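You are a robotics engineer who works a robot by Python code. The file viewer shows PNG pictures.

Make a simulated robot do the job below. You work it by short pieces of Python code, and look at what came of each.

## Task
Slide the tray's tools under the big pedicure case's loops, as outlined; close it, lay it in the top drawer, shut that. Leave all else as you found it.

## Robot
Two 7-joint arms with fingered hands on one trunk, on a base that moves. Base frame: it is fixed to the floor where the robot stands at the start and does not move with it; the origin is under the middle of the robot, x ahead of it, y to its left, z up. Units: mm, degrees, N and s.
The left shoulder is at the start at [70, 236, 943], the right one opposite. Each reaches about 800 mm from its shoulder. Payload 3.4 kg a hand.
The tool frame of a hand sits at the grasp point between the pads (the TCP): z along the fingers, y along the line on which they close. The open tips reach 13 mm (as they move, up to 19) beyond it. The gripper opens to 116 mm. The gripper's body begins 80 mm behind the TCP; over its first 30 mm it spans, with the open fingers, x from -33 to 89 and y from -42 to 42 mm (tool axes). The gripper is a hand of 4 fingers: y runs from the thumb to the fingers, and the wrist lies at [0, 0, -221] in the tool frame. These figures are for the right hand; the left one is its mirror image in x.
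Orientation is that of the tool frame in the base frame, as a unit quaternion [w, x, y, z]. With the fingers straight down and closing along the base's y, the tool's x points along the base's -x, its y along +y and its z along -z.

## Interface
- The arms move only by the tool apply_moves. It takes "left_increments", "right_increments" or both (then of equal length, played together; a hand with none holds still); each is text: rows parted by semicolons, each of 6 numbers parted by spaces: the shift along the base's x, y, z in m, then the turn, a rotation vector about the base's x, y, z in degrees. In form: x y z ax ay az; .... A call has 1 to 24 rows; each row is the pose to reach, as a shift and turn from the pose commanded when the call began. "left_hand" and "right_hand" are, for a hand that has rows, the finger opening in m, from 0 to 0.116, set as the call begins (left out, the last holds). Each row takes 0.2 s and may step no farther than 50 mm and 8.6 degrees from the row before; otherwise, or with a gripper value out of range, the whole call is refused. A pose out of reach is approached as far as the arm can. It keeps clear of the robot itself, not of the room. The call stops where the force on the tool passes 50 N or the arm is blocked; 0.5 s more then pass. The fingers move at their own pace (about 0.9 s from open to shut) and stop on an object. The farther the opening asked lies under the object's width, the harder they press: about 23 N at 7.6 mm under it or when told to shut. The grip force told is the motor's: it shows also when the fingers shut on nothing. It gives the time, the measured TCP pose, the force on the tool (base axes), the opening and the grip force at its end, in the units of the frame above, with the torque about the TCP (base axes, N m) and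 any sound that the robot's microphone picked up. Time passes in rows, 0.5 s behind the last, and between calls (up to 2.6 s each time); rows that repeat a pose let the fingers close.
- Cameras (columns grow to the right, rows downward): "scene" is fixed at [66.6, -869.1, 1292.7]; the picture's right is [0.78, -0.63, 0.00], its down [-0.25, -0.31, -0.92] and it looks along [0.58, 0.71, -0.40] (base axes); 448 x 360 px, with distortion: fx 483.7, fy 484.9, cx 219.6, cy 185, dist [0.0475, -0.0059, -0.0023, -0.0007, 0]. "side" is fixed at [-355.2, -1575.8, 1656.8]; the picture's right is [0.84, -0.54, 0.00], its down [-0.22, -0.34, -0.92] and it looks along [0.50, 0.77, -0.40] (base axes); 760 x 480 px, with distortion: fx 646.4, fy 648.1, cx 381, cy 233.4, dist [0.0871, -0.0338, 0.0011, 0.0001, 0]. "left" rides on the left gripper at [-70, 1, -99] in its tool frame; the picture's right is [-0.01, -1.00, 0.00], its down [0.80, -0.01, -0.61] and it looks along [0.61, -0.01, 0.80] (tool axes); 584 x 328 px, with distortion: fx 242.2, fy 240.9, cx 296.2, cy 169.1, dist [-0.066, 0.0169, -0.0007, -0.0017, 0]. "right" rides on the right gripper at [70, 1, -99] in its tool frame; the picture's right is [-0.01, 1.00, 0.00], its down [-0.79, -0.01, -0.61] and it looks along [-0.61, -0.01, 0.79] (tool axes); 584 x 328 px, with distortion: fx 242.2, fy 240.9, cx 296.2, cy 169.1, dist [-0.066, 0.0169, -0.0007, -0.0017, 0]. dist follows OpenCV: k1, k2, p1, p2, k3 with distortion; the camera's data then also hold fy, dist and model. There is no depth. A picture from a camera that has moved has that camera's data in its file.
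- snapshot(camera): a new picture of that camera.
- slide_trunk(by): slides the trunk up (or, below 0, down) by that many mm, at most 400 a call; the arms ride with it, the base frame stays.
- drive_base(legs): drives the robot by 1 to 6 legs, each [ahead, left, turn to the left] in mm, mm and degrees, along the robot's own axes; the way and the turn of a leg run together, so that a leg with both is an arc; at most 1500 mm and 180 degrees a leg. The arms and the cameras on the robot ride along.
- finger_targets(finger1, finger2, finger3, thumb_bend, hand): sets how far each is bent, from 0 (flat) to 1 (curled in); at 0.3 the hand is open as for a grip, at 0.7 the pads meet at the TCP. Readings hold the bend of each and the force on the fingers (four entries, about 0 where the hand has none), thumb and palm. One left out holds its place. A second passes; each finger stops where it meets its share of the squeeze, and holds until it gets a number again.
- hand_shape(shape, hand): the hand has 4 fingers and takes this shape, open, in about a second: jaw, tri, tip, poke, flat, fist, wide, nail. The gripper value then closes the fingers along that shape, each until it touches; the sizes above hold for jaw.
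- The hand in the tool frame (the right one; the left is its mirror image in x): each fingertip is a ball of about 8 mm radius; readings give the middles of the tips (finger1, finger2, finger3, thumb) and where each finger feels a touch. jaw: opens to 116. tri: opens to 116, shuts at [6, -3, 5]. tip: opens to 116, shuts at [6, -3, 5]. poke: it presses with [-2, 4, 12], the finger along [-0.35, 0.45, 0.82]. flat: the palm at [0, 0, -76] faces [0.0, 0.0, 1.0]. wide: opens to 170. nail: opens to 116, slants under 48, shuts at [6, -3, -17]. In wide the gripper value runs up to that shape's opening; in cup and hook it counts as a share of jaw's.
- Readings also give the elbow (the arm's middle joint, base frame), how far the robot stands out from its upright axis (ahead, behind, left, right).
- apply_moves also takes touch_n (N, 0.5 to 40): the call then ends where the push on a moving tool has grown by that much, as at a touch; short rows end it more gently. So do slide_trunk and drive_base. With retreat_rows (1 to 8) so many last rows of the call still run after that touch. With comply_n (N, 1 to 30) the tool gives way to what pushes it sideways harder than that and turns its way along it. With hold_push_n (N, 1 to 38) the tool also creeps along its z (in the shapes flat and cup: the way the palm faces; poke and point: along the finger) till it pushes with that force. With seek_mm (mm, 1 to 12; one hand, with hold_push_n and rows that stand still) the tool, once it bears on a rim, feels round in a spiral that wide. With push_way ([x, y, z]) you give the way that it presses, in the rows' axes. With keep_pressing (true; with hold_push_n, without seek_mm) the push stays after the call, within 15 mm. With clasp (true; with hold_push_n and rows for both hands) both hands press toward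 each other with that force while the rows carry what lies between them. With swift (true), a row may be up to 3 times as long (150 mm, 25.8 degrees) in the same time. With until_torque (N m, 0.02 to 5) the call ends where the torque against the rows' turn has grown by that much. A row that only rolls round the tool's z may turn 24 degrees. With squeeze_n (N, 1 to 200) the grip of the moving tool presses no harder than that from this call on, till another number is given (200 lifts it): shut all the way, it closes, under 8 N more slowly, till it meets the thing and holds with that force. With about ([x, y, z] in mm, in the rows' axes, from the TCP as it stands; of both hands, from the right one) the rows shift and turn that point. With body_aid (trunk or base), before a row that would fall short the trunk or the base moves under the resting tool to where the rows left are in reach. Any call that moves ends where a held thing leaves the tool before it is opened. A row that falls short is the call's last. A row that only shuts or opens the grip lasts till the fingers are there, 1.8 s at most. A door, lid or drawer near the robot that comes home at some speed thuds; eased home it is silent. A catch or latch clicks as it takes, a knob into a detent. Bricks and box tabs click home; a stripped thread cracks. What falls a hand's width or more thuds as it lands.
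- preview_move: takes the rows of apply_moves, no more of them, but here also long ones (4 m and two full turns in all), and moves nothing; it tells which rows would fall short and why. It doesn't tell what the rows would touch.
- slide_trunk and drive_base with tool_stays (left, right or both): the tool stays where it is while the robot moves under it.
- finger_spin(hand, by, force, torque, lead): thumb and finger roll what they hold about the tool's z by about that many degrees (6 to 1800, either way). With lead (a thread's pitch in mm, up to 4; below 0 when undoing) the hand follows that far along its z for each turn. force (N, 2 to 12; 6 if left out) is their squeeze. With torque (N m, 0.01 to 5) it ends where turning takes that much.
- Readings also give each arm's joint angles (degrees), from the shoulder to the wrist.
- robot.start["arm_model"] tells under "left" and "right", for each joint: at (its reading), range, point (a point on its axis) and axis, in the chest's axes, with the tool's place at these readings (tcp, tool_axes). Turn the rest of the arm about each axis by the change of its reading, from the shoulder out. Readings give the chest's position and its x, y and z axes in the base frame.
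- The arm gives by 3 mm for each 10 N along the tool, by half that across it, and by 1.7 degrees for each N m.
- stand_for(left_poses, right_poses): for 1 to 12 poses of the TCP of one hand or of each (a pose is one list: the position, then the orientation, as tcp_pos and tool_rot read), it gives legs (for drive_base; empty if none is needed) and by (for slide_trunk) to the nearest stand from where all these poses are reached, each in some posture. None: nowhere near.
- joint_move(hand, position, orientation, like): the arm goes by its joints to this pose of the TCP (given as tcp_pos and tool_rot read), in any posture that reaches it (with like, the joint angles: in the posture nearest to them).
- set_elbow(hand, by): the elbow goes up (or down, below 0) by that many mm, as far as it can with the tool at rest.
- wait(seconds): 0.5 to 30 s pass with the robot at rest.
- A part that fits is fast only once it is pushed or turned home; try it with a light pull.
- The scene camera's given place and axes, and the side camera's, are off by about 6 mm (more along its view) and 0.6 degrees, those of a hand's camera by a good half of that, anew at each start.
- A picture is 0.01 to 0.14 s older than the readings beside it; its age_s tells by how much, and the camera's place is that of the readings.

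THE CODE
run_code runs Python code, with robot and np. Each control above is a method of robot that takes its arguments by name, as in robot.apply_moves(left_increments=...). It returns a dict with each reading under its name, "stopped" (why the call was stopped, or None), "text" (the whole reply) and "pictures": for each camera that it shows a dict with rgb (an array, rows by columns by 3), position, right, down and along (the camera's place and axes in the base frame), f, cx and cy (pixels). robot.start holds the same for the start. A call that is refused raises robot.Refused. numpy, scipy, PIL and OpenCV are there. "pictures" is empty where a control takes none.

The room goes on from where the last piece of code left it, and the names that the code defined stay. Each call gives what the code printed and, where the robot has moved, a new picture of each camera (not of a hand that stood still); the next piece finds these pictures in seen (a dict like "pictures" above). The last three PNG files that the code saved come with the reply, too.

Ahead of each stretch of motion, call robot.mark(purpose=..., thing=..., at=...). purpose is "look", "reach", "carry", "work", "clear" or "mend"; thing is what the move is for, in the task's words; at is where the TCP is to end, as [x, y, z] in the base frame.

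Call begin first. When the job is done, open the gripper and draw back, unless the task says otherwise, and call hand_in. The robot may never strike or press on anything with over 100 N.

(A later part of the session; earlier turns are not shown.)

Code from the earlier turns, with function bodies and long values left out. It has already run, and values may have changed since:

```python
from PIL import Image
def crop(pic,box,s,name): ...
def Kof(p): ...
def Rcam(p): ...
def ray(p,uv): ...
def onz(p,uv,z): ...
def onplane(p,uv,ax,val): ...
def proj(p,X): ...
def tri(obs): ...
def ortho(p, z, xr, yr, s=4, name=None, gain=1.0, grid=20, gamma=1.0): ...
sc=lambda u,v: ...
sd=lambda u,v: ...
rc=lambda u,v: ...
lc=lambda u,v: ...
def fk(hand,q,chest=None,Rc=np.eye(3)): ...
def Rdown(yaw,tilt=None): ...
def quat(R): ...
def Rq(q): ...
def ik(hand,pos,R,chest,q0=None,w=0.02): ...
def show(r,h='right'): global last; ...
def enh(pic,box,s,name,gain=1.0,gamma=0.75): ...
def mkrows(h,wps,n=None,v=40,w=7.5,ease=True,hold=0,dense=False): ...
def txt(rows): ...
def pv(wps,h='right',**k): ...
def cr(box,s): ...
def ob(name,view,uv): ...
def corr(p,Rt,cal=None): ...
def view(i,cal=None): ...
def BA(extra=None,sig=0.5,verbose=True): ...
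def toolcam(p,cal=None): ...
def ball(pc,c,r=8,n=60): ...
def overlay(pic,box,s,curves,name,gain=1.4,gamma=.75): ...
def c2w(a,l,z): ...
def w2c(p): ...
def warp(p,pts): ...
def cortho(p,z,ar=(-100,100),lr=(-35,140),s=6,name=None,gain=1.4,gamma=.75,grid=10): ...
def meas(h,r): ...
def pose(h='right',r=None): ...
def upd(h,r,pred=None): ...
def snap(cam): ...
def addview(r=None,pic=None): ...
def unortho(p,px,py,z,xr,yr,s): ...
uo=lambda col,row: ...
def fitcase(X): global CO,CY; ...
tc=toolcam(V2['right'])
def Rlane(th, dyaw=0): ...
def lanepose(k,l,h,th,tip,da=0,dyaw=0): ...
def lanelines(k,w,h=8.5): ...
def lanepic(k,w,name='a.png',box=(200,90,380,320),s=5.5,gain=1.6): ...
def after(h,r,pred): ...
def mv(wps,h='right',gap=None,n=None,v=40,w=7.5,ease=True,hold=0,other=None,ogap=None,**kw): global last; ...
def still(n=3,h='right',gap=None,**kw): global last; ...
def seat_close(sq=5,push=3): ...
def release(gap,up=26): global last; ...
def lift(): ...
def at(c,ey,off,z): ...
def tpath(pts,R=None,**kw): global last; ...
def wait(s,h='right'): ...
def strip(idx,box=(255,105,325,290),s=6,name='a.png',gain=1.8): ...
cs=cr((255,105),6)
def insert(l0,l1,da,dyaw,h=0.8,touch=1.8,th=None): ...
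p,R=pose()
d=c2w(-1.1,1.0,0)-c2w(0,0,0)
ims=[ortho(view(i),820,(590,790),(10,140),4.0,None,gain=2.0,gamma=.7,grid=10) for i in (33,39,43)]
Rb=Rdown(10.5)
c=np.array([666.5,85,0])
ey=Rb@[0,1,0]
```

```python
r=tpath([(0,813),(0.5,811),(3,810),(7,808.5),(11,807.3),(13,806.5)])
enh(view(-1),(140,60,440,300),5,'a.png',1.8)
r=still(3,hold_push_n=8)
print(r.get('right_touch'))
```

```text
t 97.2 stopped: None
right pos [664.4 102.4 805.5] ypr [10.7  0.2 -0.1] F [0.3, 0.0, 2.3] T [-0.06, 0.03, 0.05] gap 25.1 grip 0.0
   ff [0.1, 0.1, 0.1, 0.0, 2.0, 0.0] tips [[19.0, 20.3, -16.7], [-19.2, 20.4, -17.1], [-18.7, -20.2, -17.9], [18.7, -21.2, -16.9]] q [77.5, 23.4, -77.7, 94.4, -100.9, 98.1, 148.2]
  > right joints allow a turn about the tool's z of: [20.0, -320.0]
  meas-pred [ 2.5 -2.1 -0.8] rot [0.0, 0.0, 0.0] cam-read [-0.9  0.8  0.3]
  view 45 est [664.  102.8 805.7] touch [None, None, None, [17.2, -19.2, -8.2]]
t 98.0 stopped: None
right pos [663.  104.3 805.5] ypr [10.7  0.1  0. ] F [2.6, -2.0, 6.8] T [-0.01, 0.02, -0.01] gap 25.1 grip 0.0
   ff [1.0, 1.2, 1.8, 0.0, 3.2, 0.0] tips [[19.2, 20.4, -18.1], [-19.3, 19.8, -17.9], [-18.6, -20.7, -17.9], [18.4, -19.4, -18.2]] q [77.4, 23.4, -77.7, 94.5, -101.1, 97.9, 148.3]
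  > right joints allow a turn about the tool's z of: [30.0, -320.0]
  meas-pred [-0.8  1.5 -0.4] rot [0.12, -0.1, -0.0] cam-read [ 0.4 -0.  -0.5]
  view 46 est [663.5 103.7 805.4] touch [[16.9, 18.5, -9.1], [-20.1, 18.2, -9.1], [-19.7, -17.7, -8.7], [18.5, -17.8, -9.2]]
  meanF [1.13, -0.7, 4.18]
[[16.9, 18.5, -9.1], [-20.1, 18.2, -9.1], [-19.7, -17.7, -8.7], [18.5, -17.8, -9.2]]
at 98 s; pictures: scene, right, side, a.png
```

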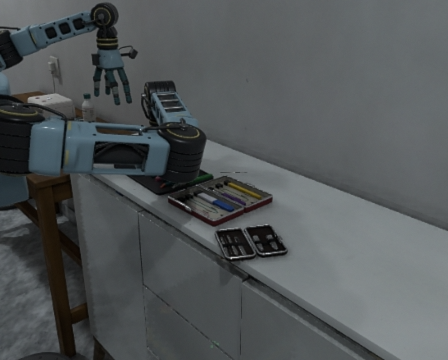

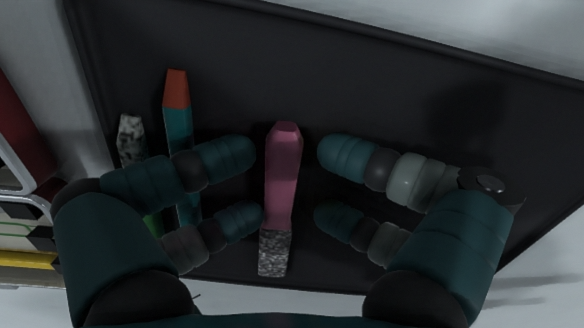

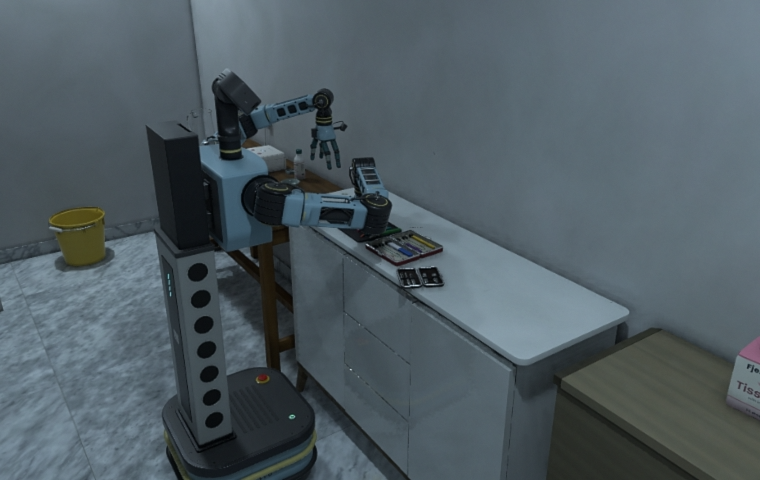

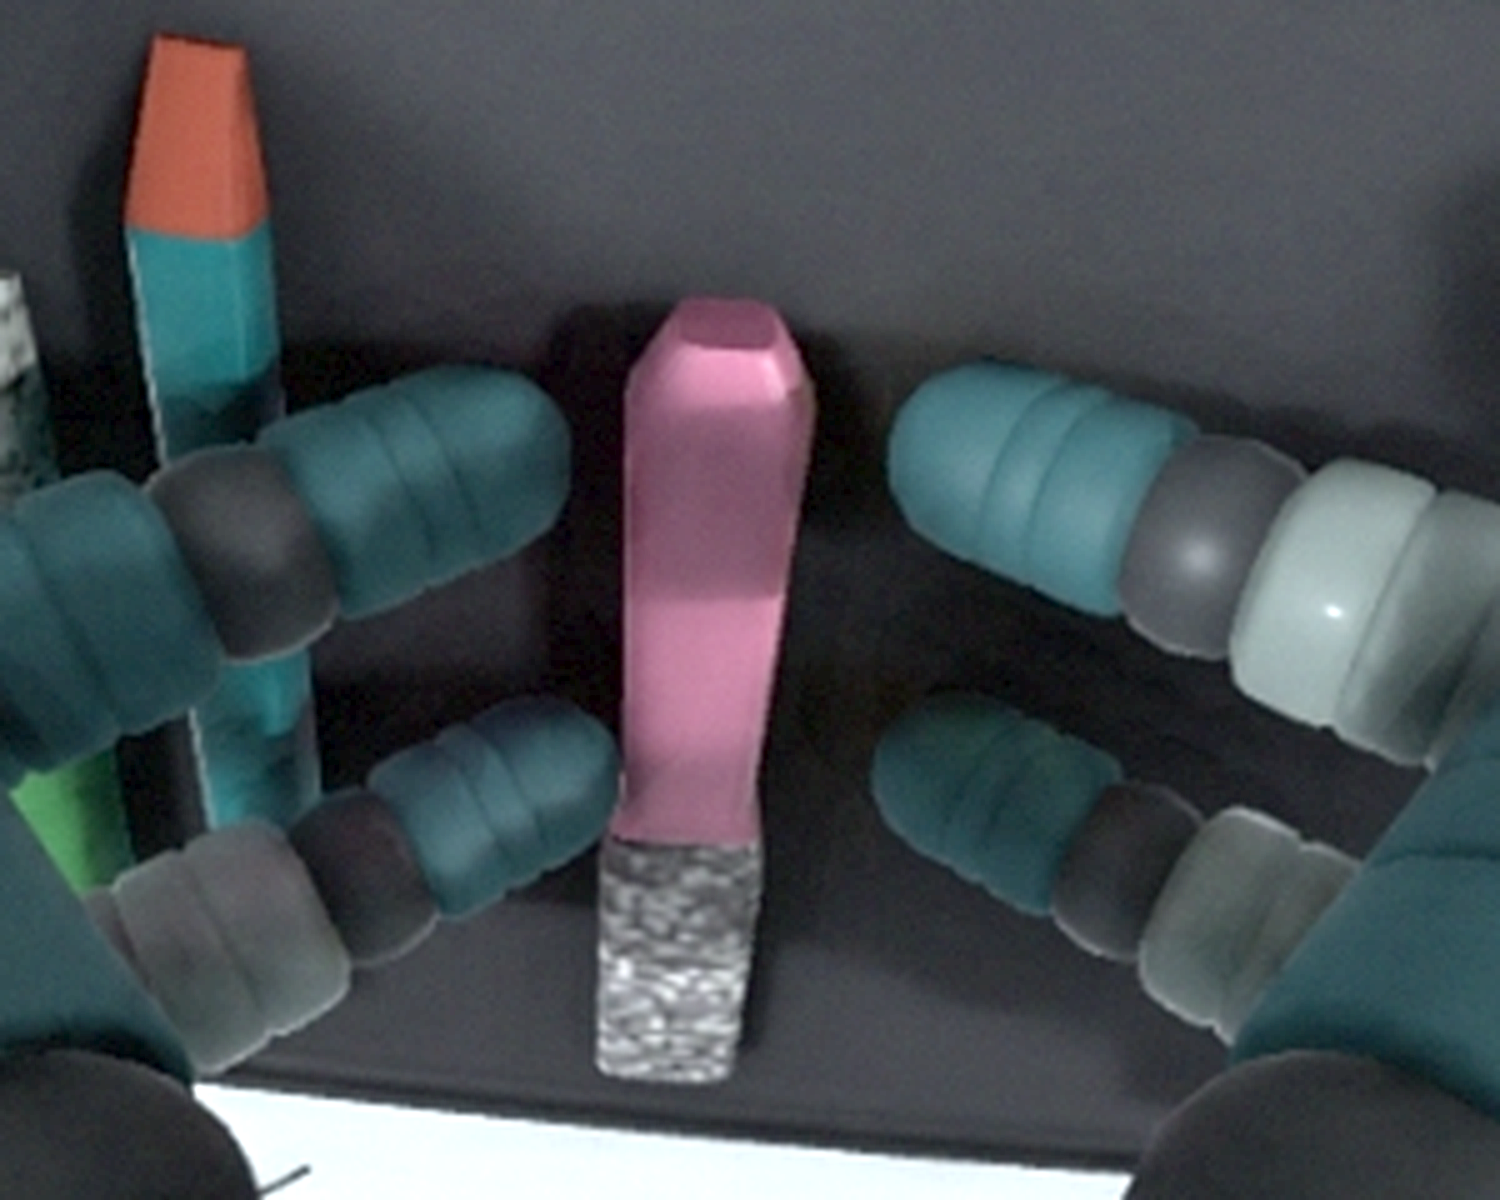

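```python
r=still(3,gap=0,squeeze_n=200,hold_push_n=10)
robot.mark(purpose='carry',thing='the pink tool',at=[621,-142,826])
def lift2(up=12):
    p,R=pose()
    r=robot.apply_moves(right_increments=txt([[0,0,z/1000,0,0,0] for z in (1.5,4,8,up)])); show(r); after('right',r,(p+[0,0,up],R)); return r
r=lift2()
r=wait(1.0)
strip([-3,-2,-1])
```

```text
t 99.3 stopped: None
right pos [662.9 105.2 803.4] ypr [10.7  0.2 -0.1] F [0.2, 0.8, 3.9] T [0.01, 0.04, -0.05] gap 10.9 grip 22.9
   ff [22.3, 18.5, 18.5, 0.0, 20.6, 0.0] tips [[19.0, 12.6, -19.2], [-19.3, 11.1, -19.3], [-19.8, -11.3, -18.7], [19.0, -11.2, -19.1]] q [77.2, 23.3, -77.8, 94.3, -101.1, 97.8, 148.2]
  > right joints allow a turn about the tool's z of: [20.0, -320.0]
  meas-pred [-0.4  1.1 -1.5] rot [-0.07, 0.06, 0.0] cam-read [ 0.4 -0.8  0.9]
  view 47 est [663.1 104.8 803.9] touch [[19.6, 9.0, -18.0], [-18.3, 6.2, -18.9], [-19.2, -6.6, -19.1], [17.7, -6.7, -18.5]]
  meanF [-0.3, 0.23, 7.66]
t 101.6 stopped: None
right pos [663.2 103.8 812.6] ypr [10.7  0.2 -0.1] F [0.3, -0.7, -0.4] T [0.0, 0.03, -0.01] gap 10.9 grip 22.9
   ff [19.7, 17.4, 17.4, 0.0, 19.8, 0.0] tips [[19.0, 12.6, -19.2], [-18.9, 12.2, -18.9], [-19.8, -11.3, -18.7], [19.0, -11.2, -19.1]] q [78.0, 23.4, -77.2, 94.7, -100.4, 98.7, 148.5]
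  > right joints allow a turn about the tool's z of: [30.0, -320.0]
  meas-pred [-0.6 -1.3 -2.8] rot [0.0, 0.0, 0.0] cam-read [-1.4 -0.6  0.9]
  view 48 est [662.5 103.5 813.1] touch [[18.8, 8.3, -18.1], [-17.7, 7.0, -19.3], [-18.5, -7.2, -19.3], [18.9, -5.4, -19.0]]
t 102.6 stopped: None
right pos [663.5 103.6 813.1] ypr [10.7  0.2 -0.1] F [-0.3, 0.2, 1.1] T [0.0, 0.03, 0.01] gap 10.9 grip 22.9
   ff [19.7, 17.5, 17.4, 0.0, 19.9, 0.0] tips [[19.0, 12.6, -19.2], [-18.9, 12.2, -18.9], [-19.8, -11.3, -18.7], [19.0, -11.2, -19.1]] q [78.0, 23.4, -77.2, 94.7, -100.4, 98.8, 148.4]
  meas-pred [ 0.3 -0.2  0.5] rot [0.0, 0.0, 0.0] cam-read [-1.3 -0.6  0.9]
  view 49 est [662.7 103.4 813.4] touch [[18.9, 8.1, -18.2], [-18.6, 7.2, -18.9], [-19.2, -7.3, -19.2], [18.5, -6.4, -19.3]]
  meanF [-0.06, 0.28, -0.17]
at 103 s; pictures: scene, right, side, a.png
```

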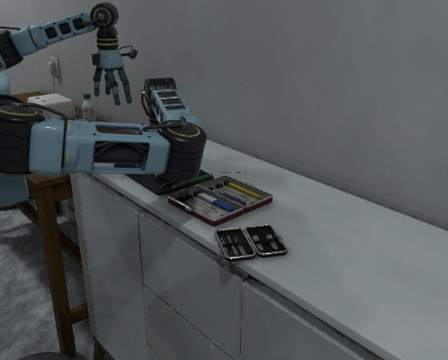

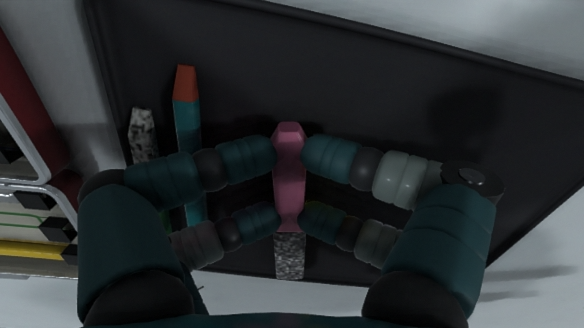

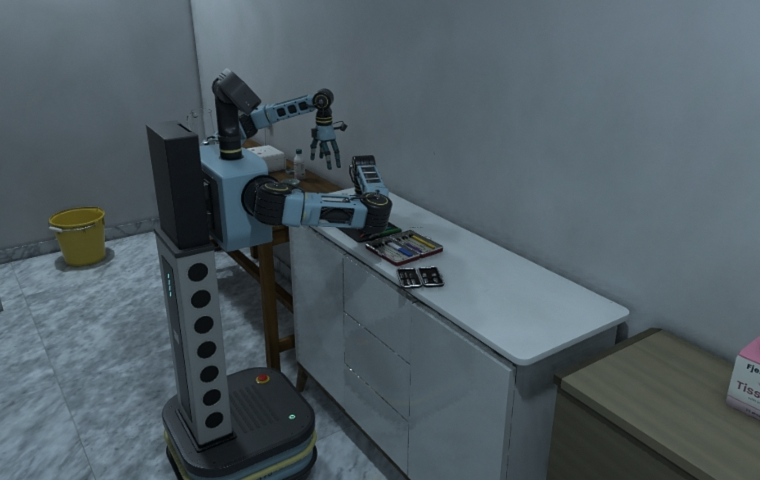

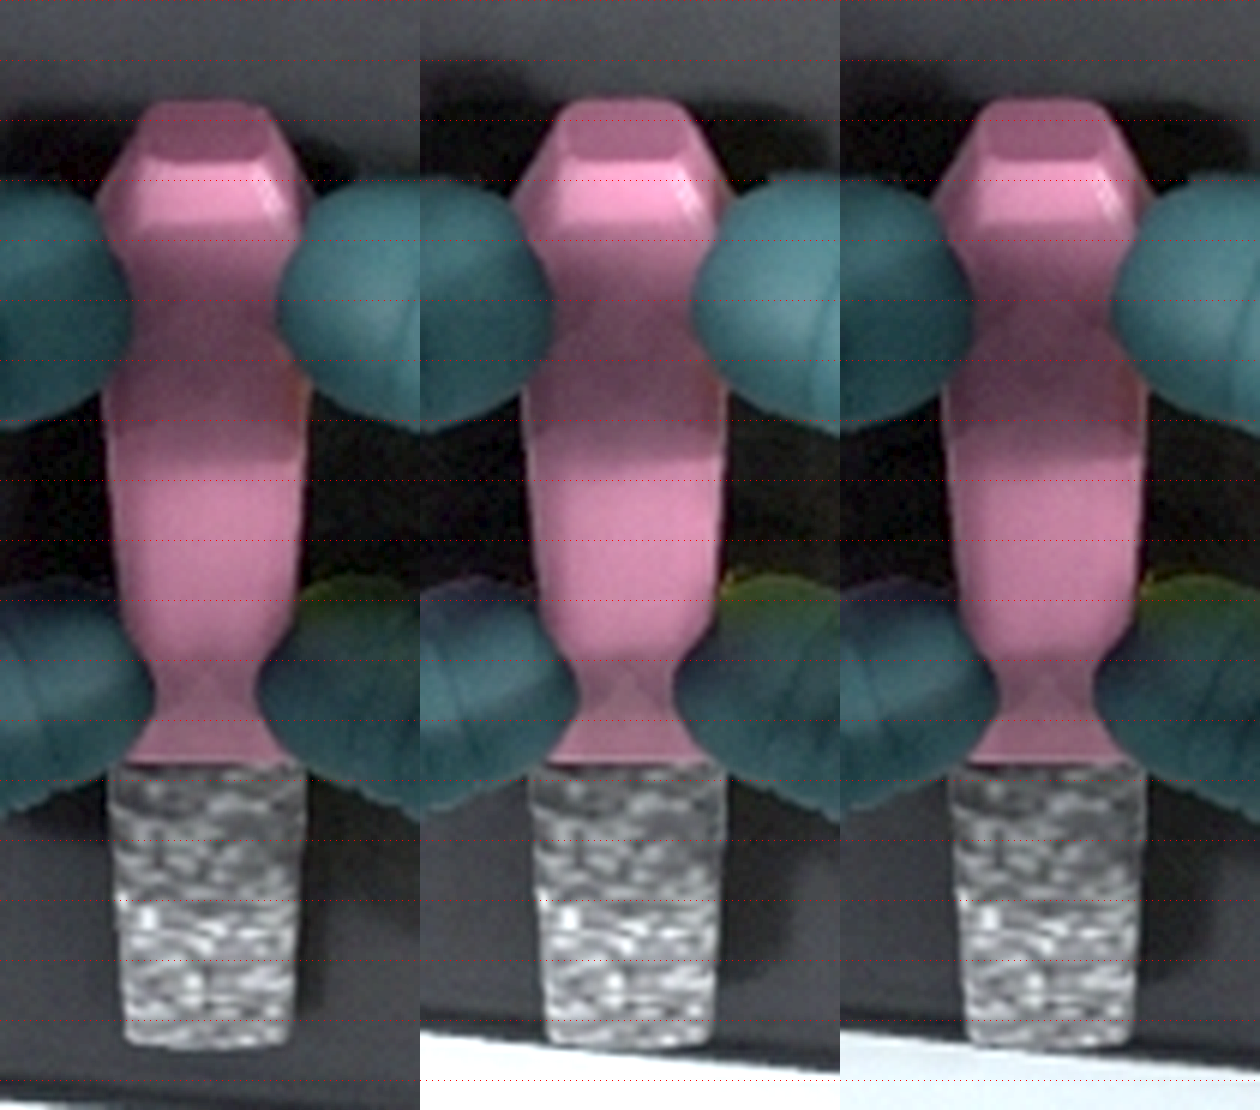

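```python
print(onplane(tc,cs(1045-840,160),2,-17.5),onplane(tc,cs(1048-840,762),2,-18),onplane(tc,cs(1048-840,1048),2,-14))
TIP=[-89,-1.0,-9.2]; TH=10.3
p,R=pose()
p1,R1=lanepose('p',92,20,TH,TIP,dyaw=1.0); p2,R2=lanepose('p',93,5,TH,TIP,dyaw=1.0)
path=[(p+[0,-3,17],R),((640,0,840),Rdown(55)),(p1+[0,8,1],R1),(p2,R2)]
r=mv(path,n=19); print(last['right_elbow'])
lanepic('p',11,gain=1.3); enh(view(-1),(240,220,340,320),10,'b.png',1.5)
```

```text
[ 28.9   1.7 -17.5] [-29.8   0.1 -18. ] [-86.6  -1.8 -14. ]
t 107.4 stopped: stopped in row 19 (right hand): the held thing left the tool; the commanded pose is now the measured one
right pos [ 621.1 -142.8  824.9] ypr [94.5 10.1  0.2] F [-0.4, 0.1, -0.2] T [-0.03, -0.02, 0.0] gap 0.1 grip 23.5
   ff [0.0, 0.0, 0.0, 0.1, 0.0, 0.0] tips [[19.7, 6.1, -18.3], [-18.9, 5.7, -17.7], [-18.8, -6.3, -18.1], [18.9, -6.6, -17.3]] q [77.1, 65.9, -75.3, 118.1, -100.4, 102.3, 45.8]
  > right joints allow a turn about the tool's z of: [120.0, -210.0]
  > stopped in row 19 (right hand): the held thing left the tool; the commanded pose is now the measured one
  meas-pred [-0.8  0.2 -0.1] rot [0.14, 0.16, -0.05] cam-read [-0.8 -0.2  1.7]
  view 50 est [ 621.  -143.   825.8] touch None
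[405.5, -322.0, 1018.0]
at 107 s; pictures: scene, right, side, a.png, b.png
```

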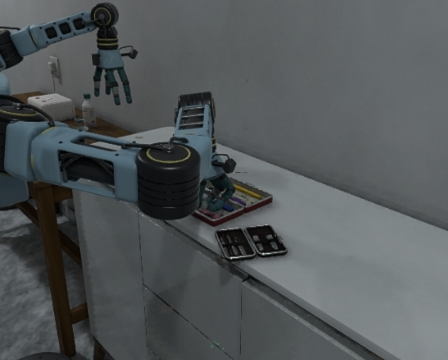

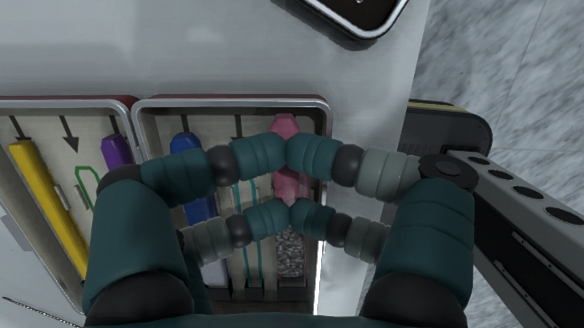

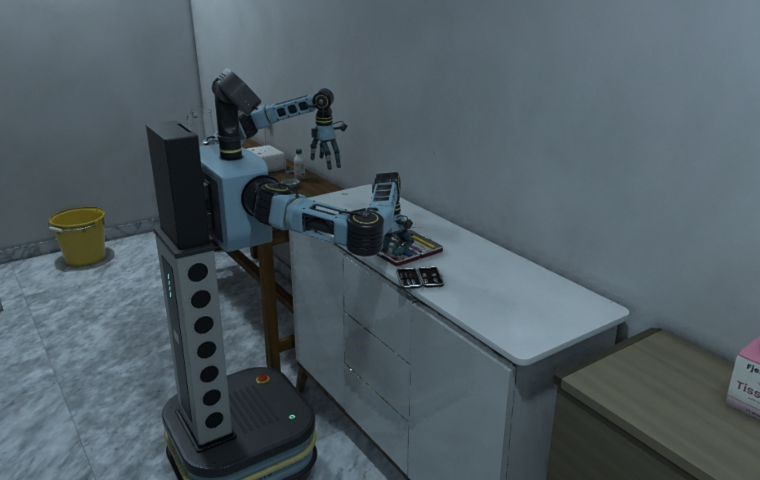

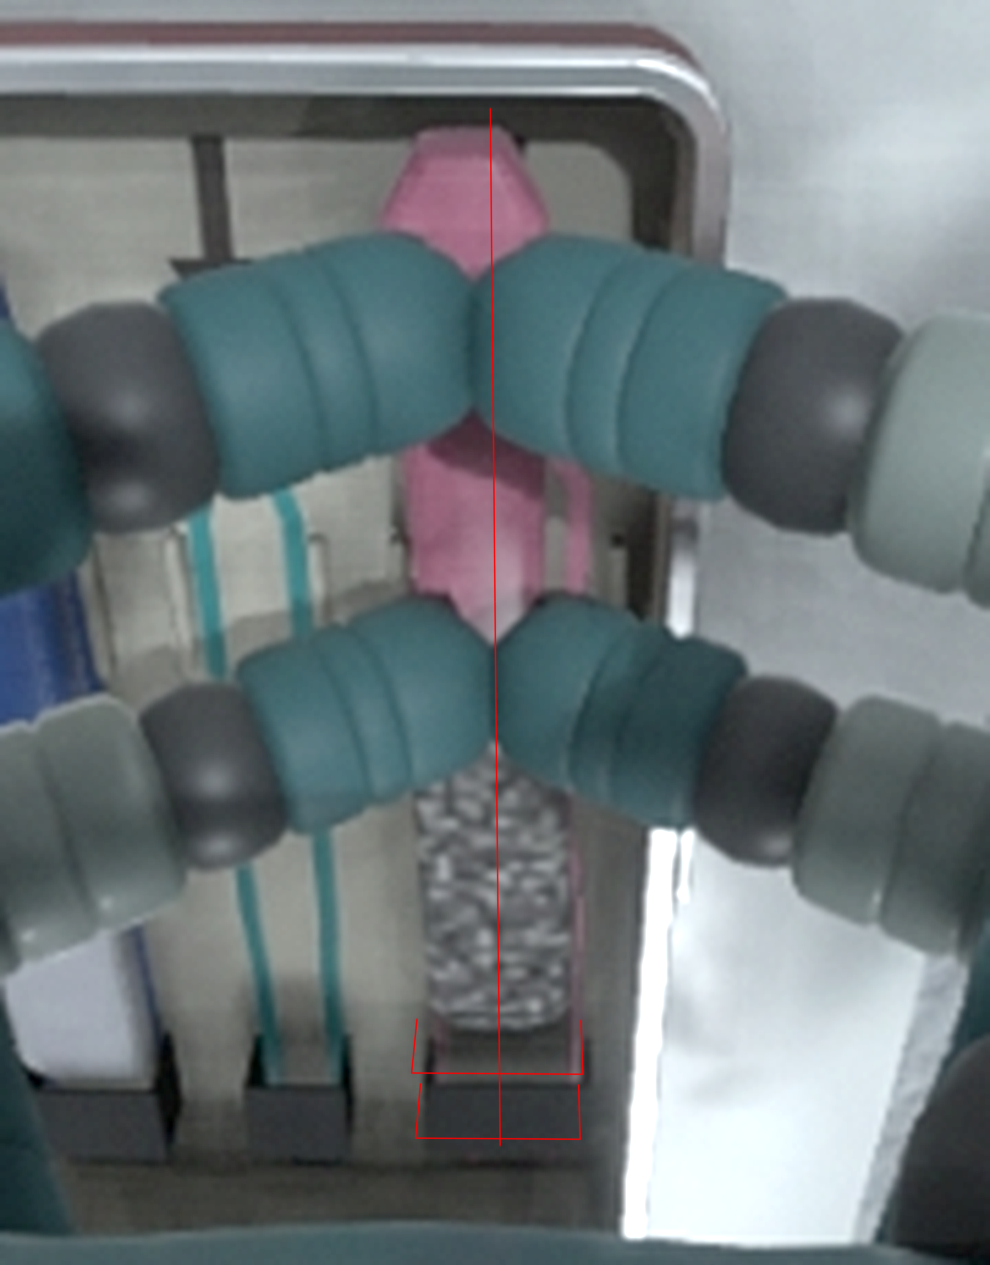

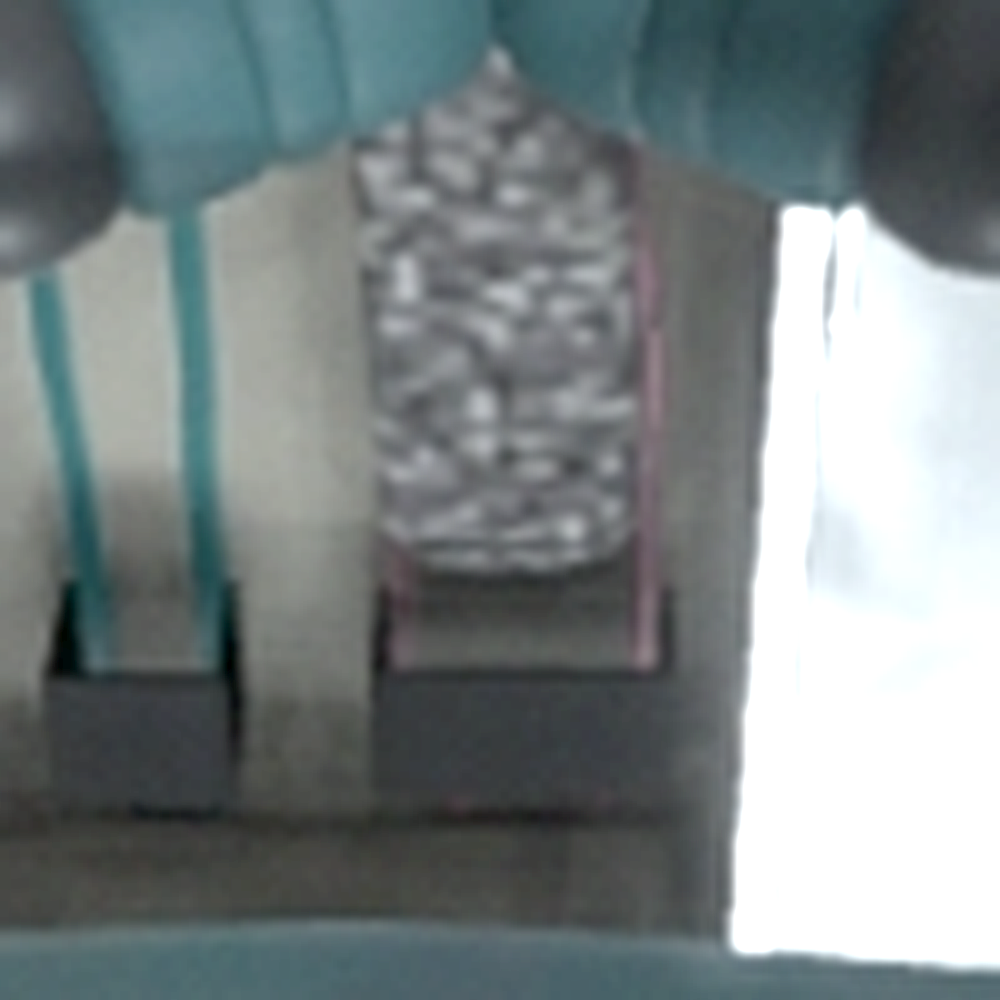

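```python
ims=[ortho(view(i),819,(590,790),(0,130),4.0,None,gain=2.0,gamma=.7,grid=10) for i in (44,49,19)]
Image.fromarray(np.hstack(ims)).save('a.png')
cortho(view(50),818,ar=(-100,100),lr=(-35,140),s=6,name='b.png',gain=1.5)
```

```text
at 107 s; pictures: a.png, b.png
```

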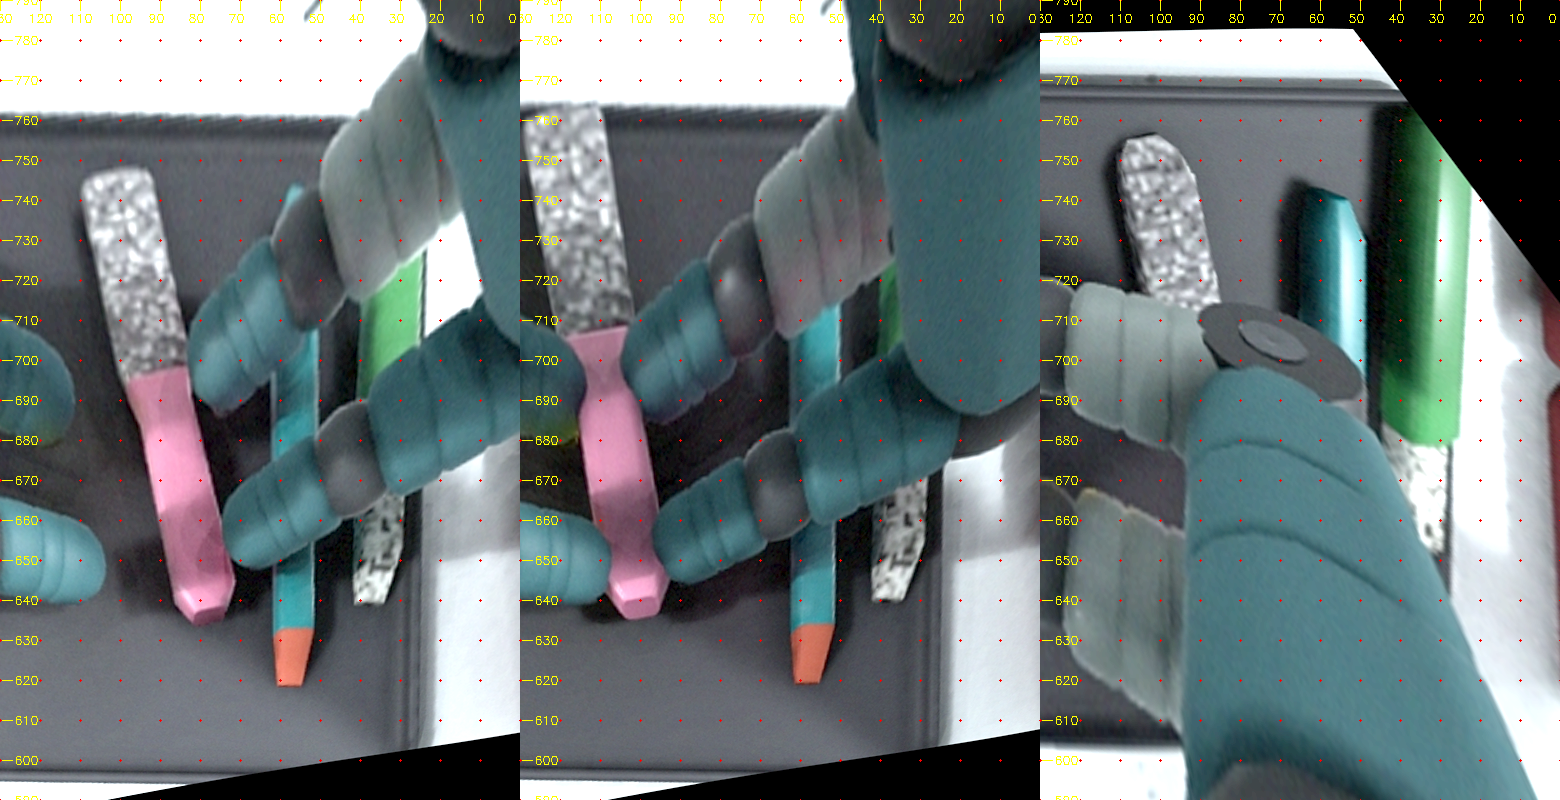

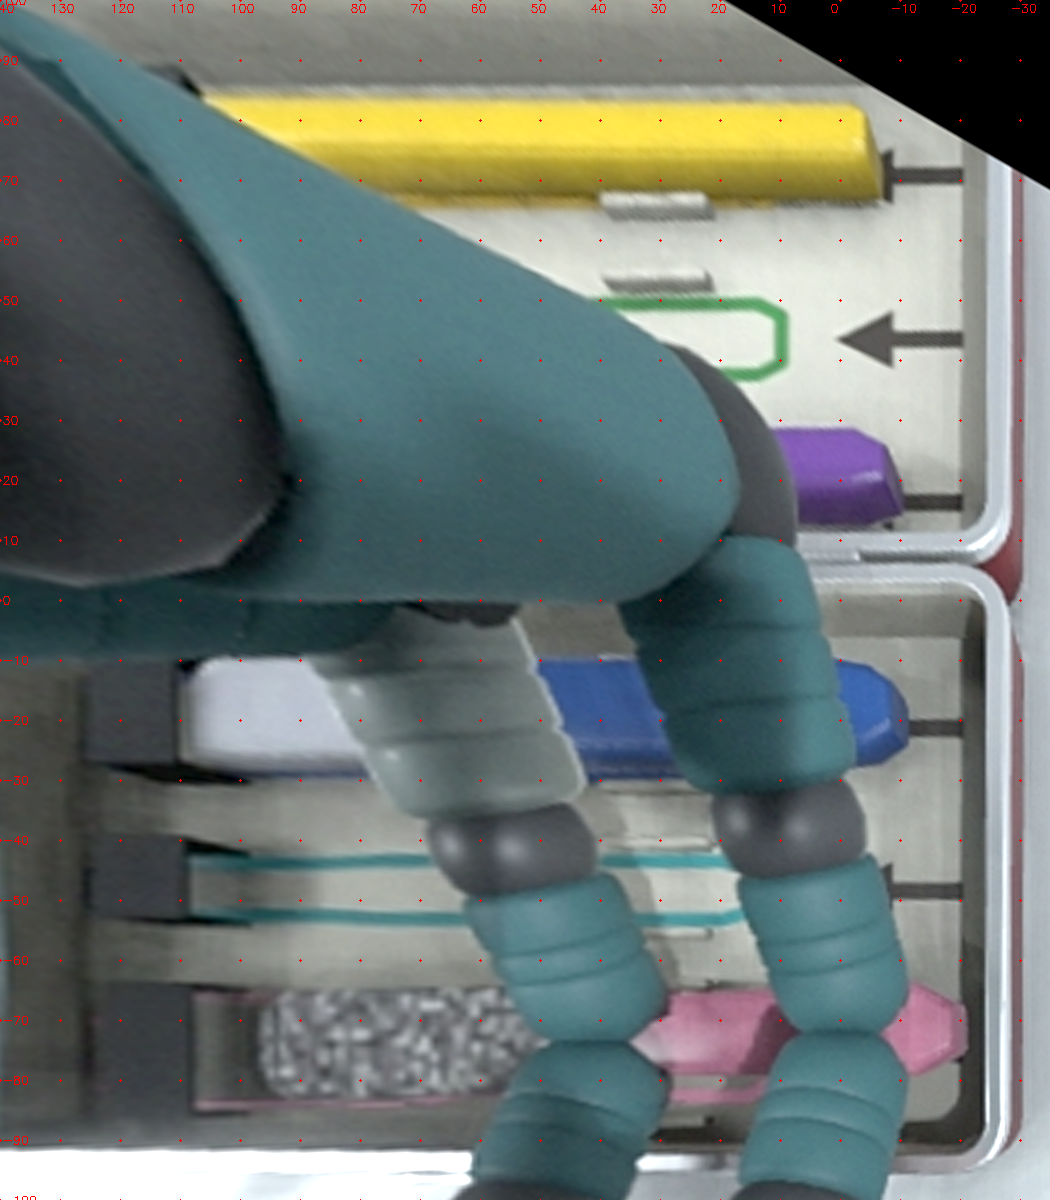

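```python
robot.mark(purpose='work',thing='the pink tool under its loop',at=[618,-131,819])
p,R=pose()
r=mv([(p+[0,0,-4],None)],n=2,ease=False)
r=still(3,hold_push_n=2.5,push_way=[0,0,-1])
lanepic('p',11,gain=1.3)
```

```text
t 108.8 stopped: None
right pos [ 621.8 -142.8  820.2] ypr [94.5 10.1  0.2] F [0.3, -1.2, 0.9] T [-0.02, -0.01, -0.01] gap 0.1 grip 23.3
   ff [0.0, 0.0, 0.0, 0.0, 0.1, 0.0] tips [[19.1, 3.8, -20.3], [-19.0, 4.4, -19.0], [-18.9, -5.0, -17.9], [18.5, -5.1, -19.4]] q [76.7, 65.6, -75.6, 117.9, -100.8, 101.9, 45.8]
  > right joints allow a turn about the tool's z of: [120.0, -210.0]
  meas-pred [ 0.9  0.1 -0.6] rot [0.06, 0.07, -0.02] cam-read [ 0.2 -0.1  2. ]
  view 51 est [ 621.5 -142.9  821.4] touch None
t 109.7 stopped: None
right pos [ 621.5 -141.7  819. ] ypr [94.5 10.1  0.2] F [0.0, -0.1, 1.0] T [-0.02, -0.01, 0.01] gap 0.1 grip 23.4
   ff [0.0, 0.0, 0.0, 0.0, 0.1, 0.0] tips [[19.1, 3.8, -20.3], [-19.0, 4.4, -19.0], [-18.9, -5.0, -17.9], [18.5, -5.1, -19.4]] q [76.5, 65.6, -75.7, 117.9, -101.0, 101.7, 45.9]
  > right joints allow a turn about the tool's z of: [120.0, -210.0]
  meas-pred [ 0.4  1.2 -1.9] rot [0.02, 0.03, -0.01] cam-read [ 0.9 -0.1  1. ]
  view 52 est [ 621.9 -141.8  819.5] touch None
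  meanF [-0.13, 0.04, -0.03]
at 110 s; pictures: scene, right, side, a.png
```

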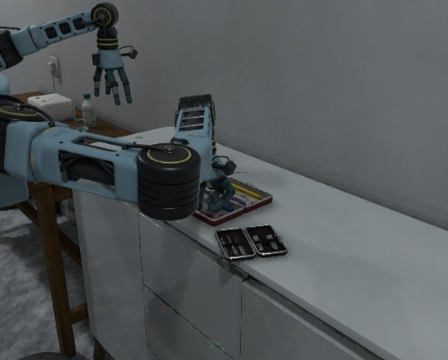

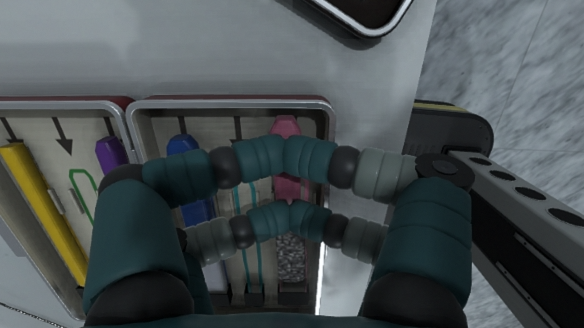

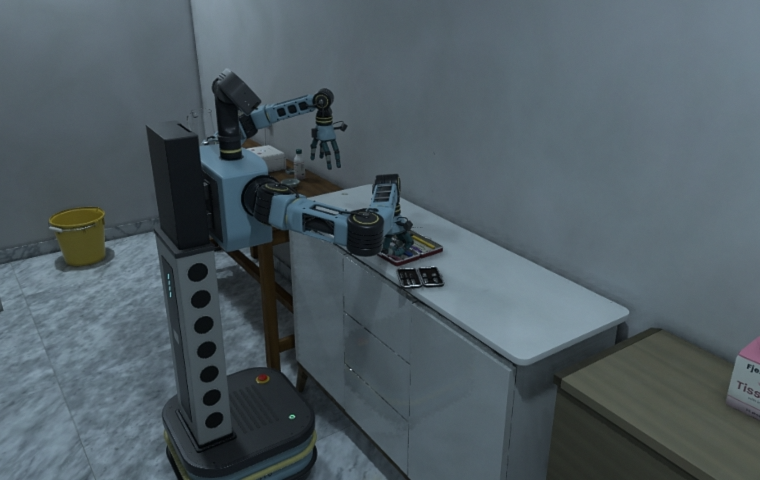

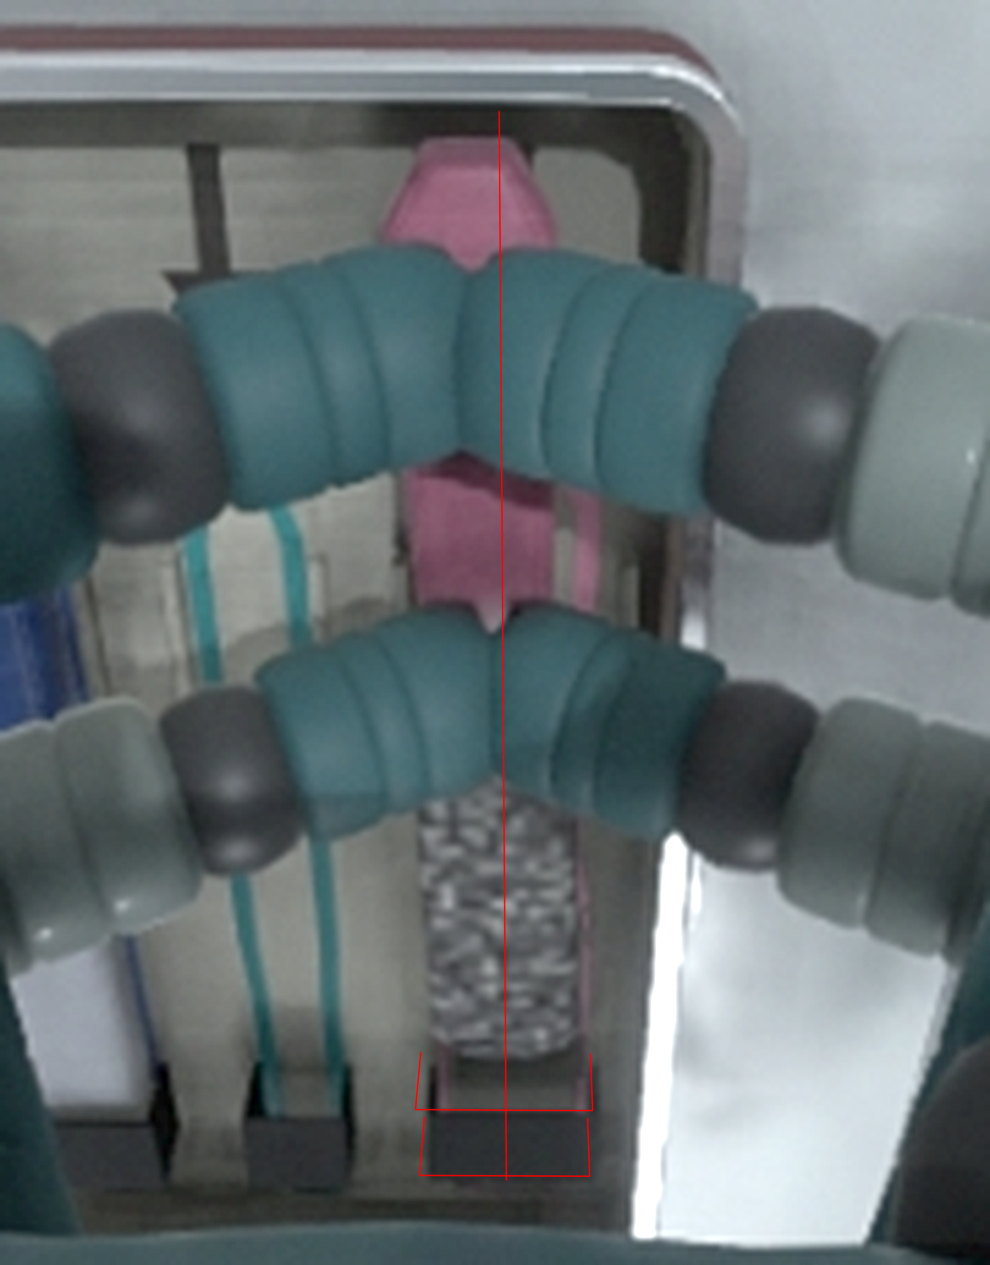

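```python
r=still(3,hold_push_n=3,push_way=[0,0,-1])
if sum(r['right_finger forces'])>1:
    p,R=pose(); d=c2w(-2.5,11,0)-c2w(0,0,0)
    r=mv([(p+d,None)],n=5,ease=False,hold_push_n=3,push_way=[0,0,-1])
lanepic('p',11,gain=1.3)
```

```text
t 110.9 stopped: None
right pos [ 621.9 -142.1  818.2] ypr [94.5 10.   0.1] F [0.2, -0.3, 3.4] T [0.09, 0.0, -0.03] gap 0.1 grip 23.1
   ff [0.0, 0.0, 0.0, 0.0, 0.0, 0.0] tips [[19.1, 3.8, -20.3], [-19.0, 4.4, -19.0], [-18.9, -5.0, -17.9], [18.5, -5.1, -19.4]] q [76.3, 65.7, -75.8, 117.9, -101.2, 101.3, 45.8]
  > right joints allow a turn about the tool's z of: [120.0, -210.0]
  meas-pred [-0.4 -0.5 -1.6] rot [0.16, 0.01, 0.0] cam-read [-0.7 -0.3 -0.7]
  view 53 est [ 621.7 -142.1  818.5] touch None
  meanF [0.0, -0.09, 1.06]
at 111 s; pictures: scene, side, a.png
```

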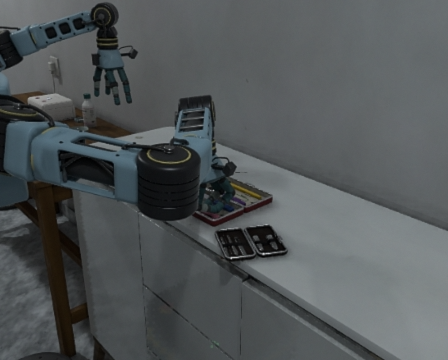

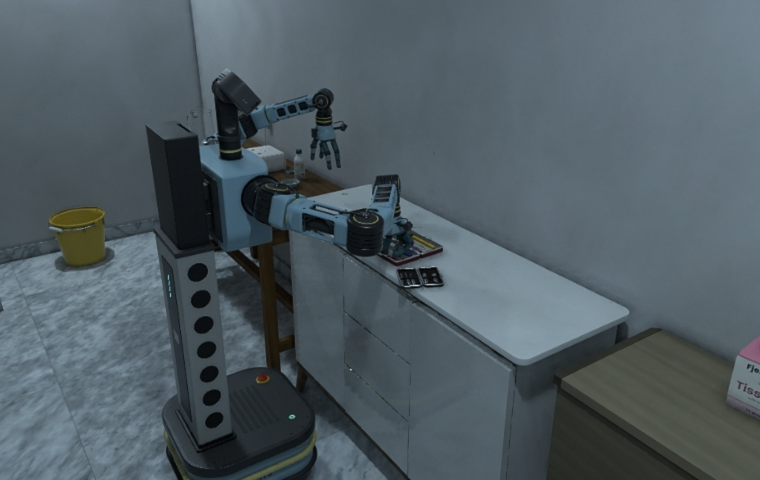

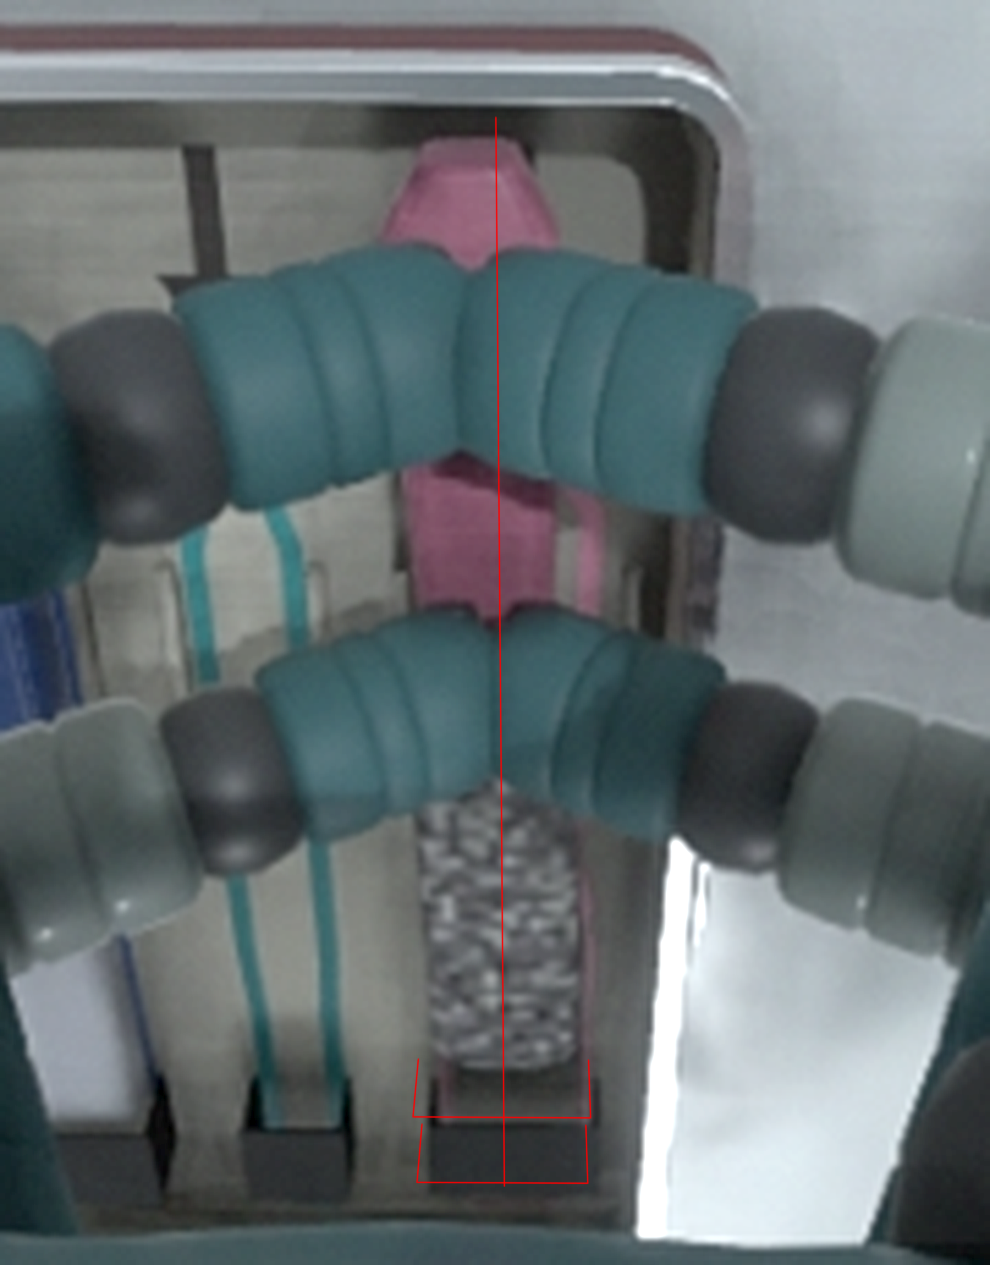

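```python
p,R=pose(); d=c2w(-2.5,11,0)-c2w(0,0,0)
r=mv([(p+d,None)],n=5,ease=False,hold_push_n=3,push_way=[0,0,-1])
lanepic('p',11,gain=1.3,box=(180,40,400,320),s=4.5)
```

```text
t 112.4 stopped: None
right pos [ 618.9 -131.8  817.1] ypr [94.5 10.   0.1] F [0.8, -2.0, 4.1] T [0.09, 0.02, 0.02] gap 0.1 grip 23.3
   ff [0.0, 0.0, 0.1, 0.0, 0.0, 0.0] tips [[19.1, 3.8, -20.3], [-19.0, 4.4, -19.0], [-18.9, -5.0, -17.9], [18.5, -5.1, -19.4]] q [76.2, 64.4, -75.7, 118.7, -101.1, 101.8, 47.9]
  > right joints allow a turn about the tool's z of: [120.0, -220.0]
  meas-pred [ 0.5 -0.2 -1.2] rot [0.06, 0.0, 0.0] cam-read [0.3 0.8 0.5]
  view 54 est [ 618.8 -131.3  817.8] touch None
at 113 s; pictures: scene, right, side, a.png
```

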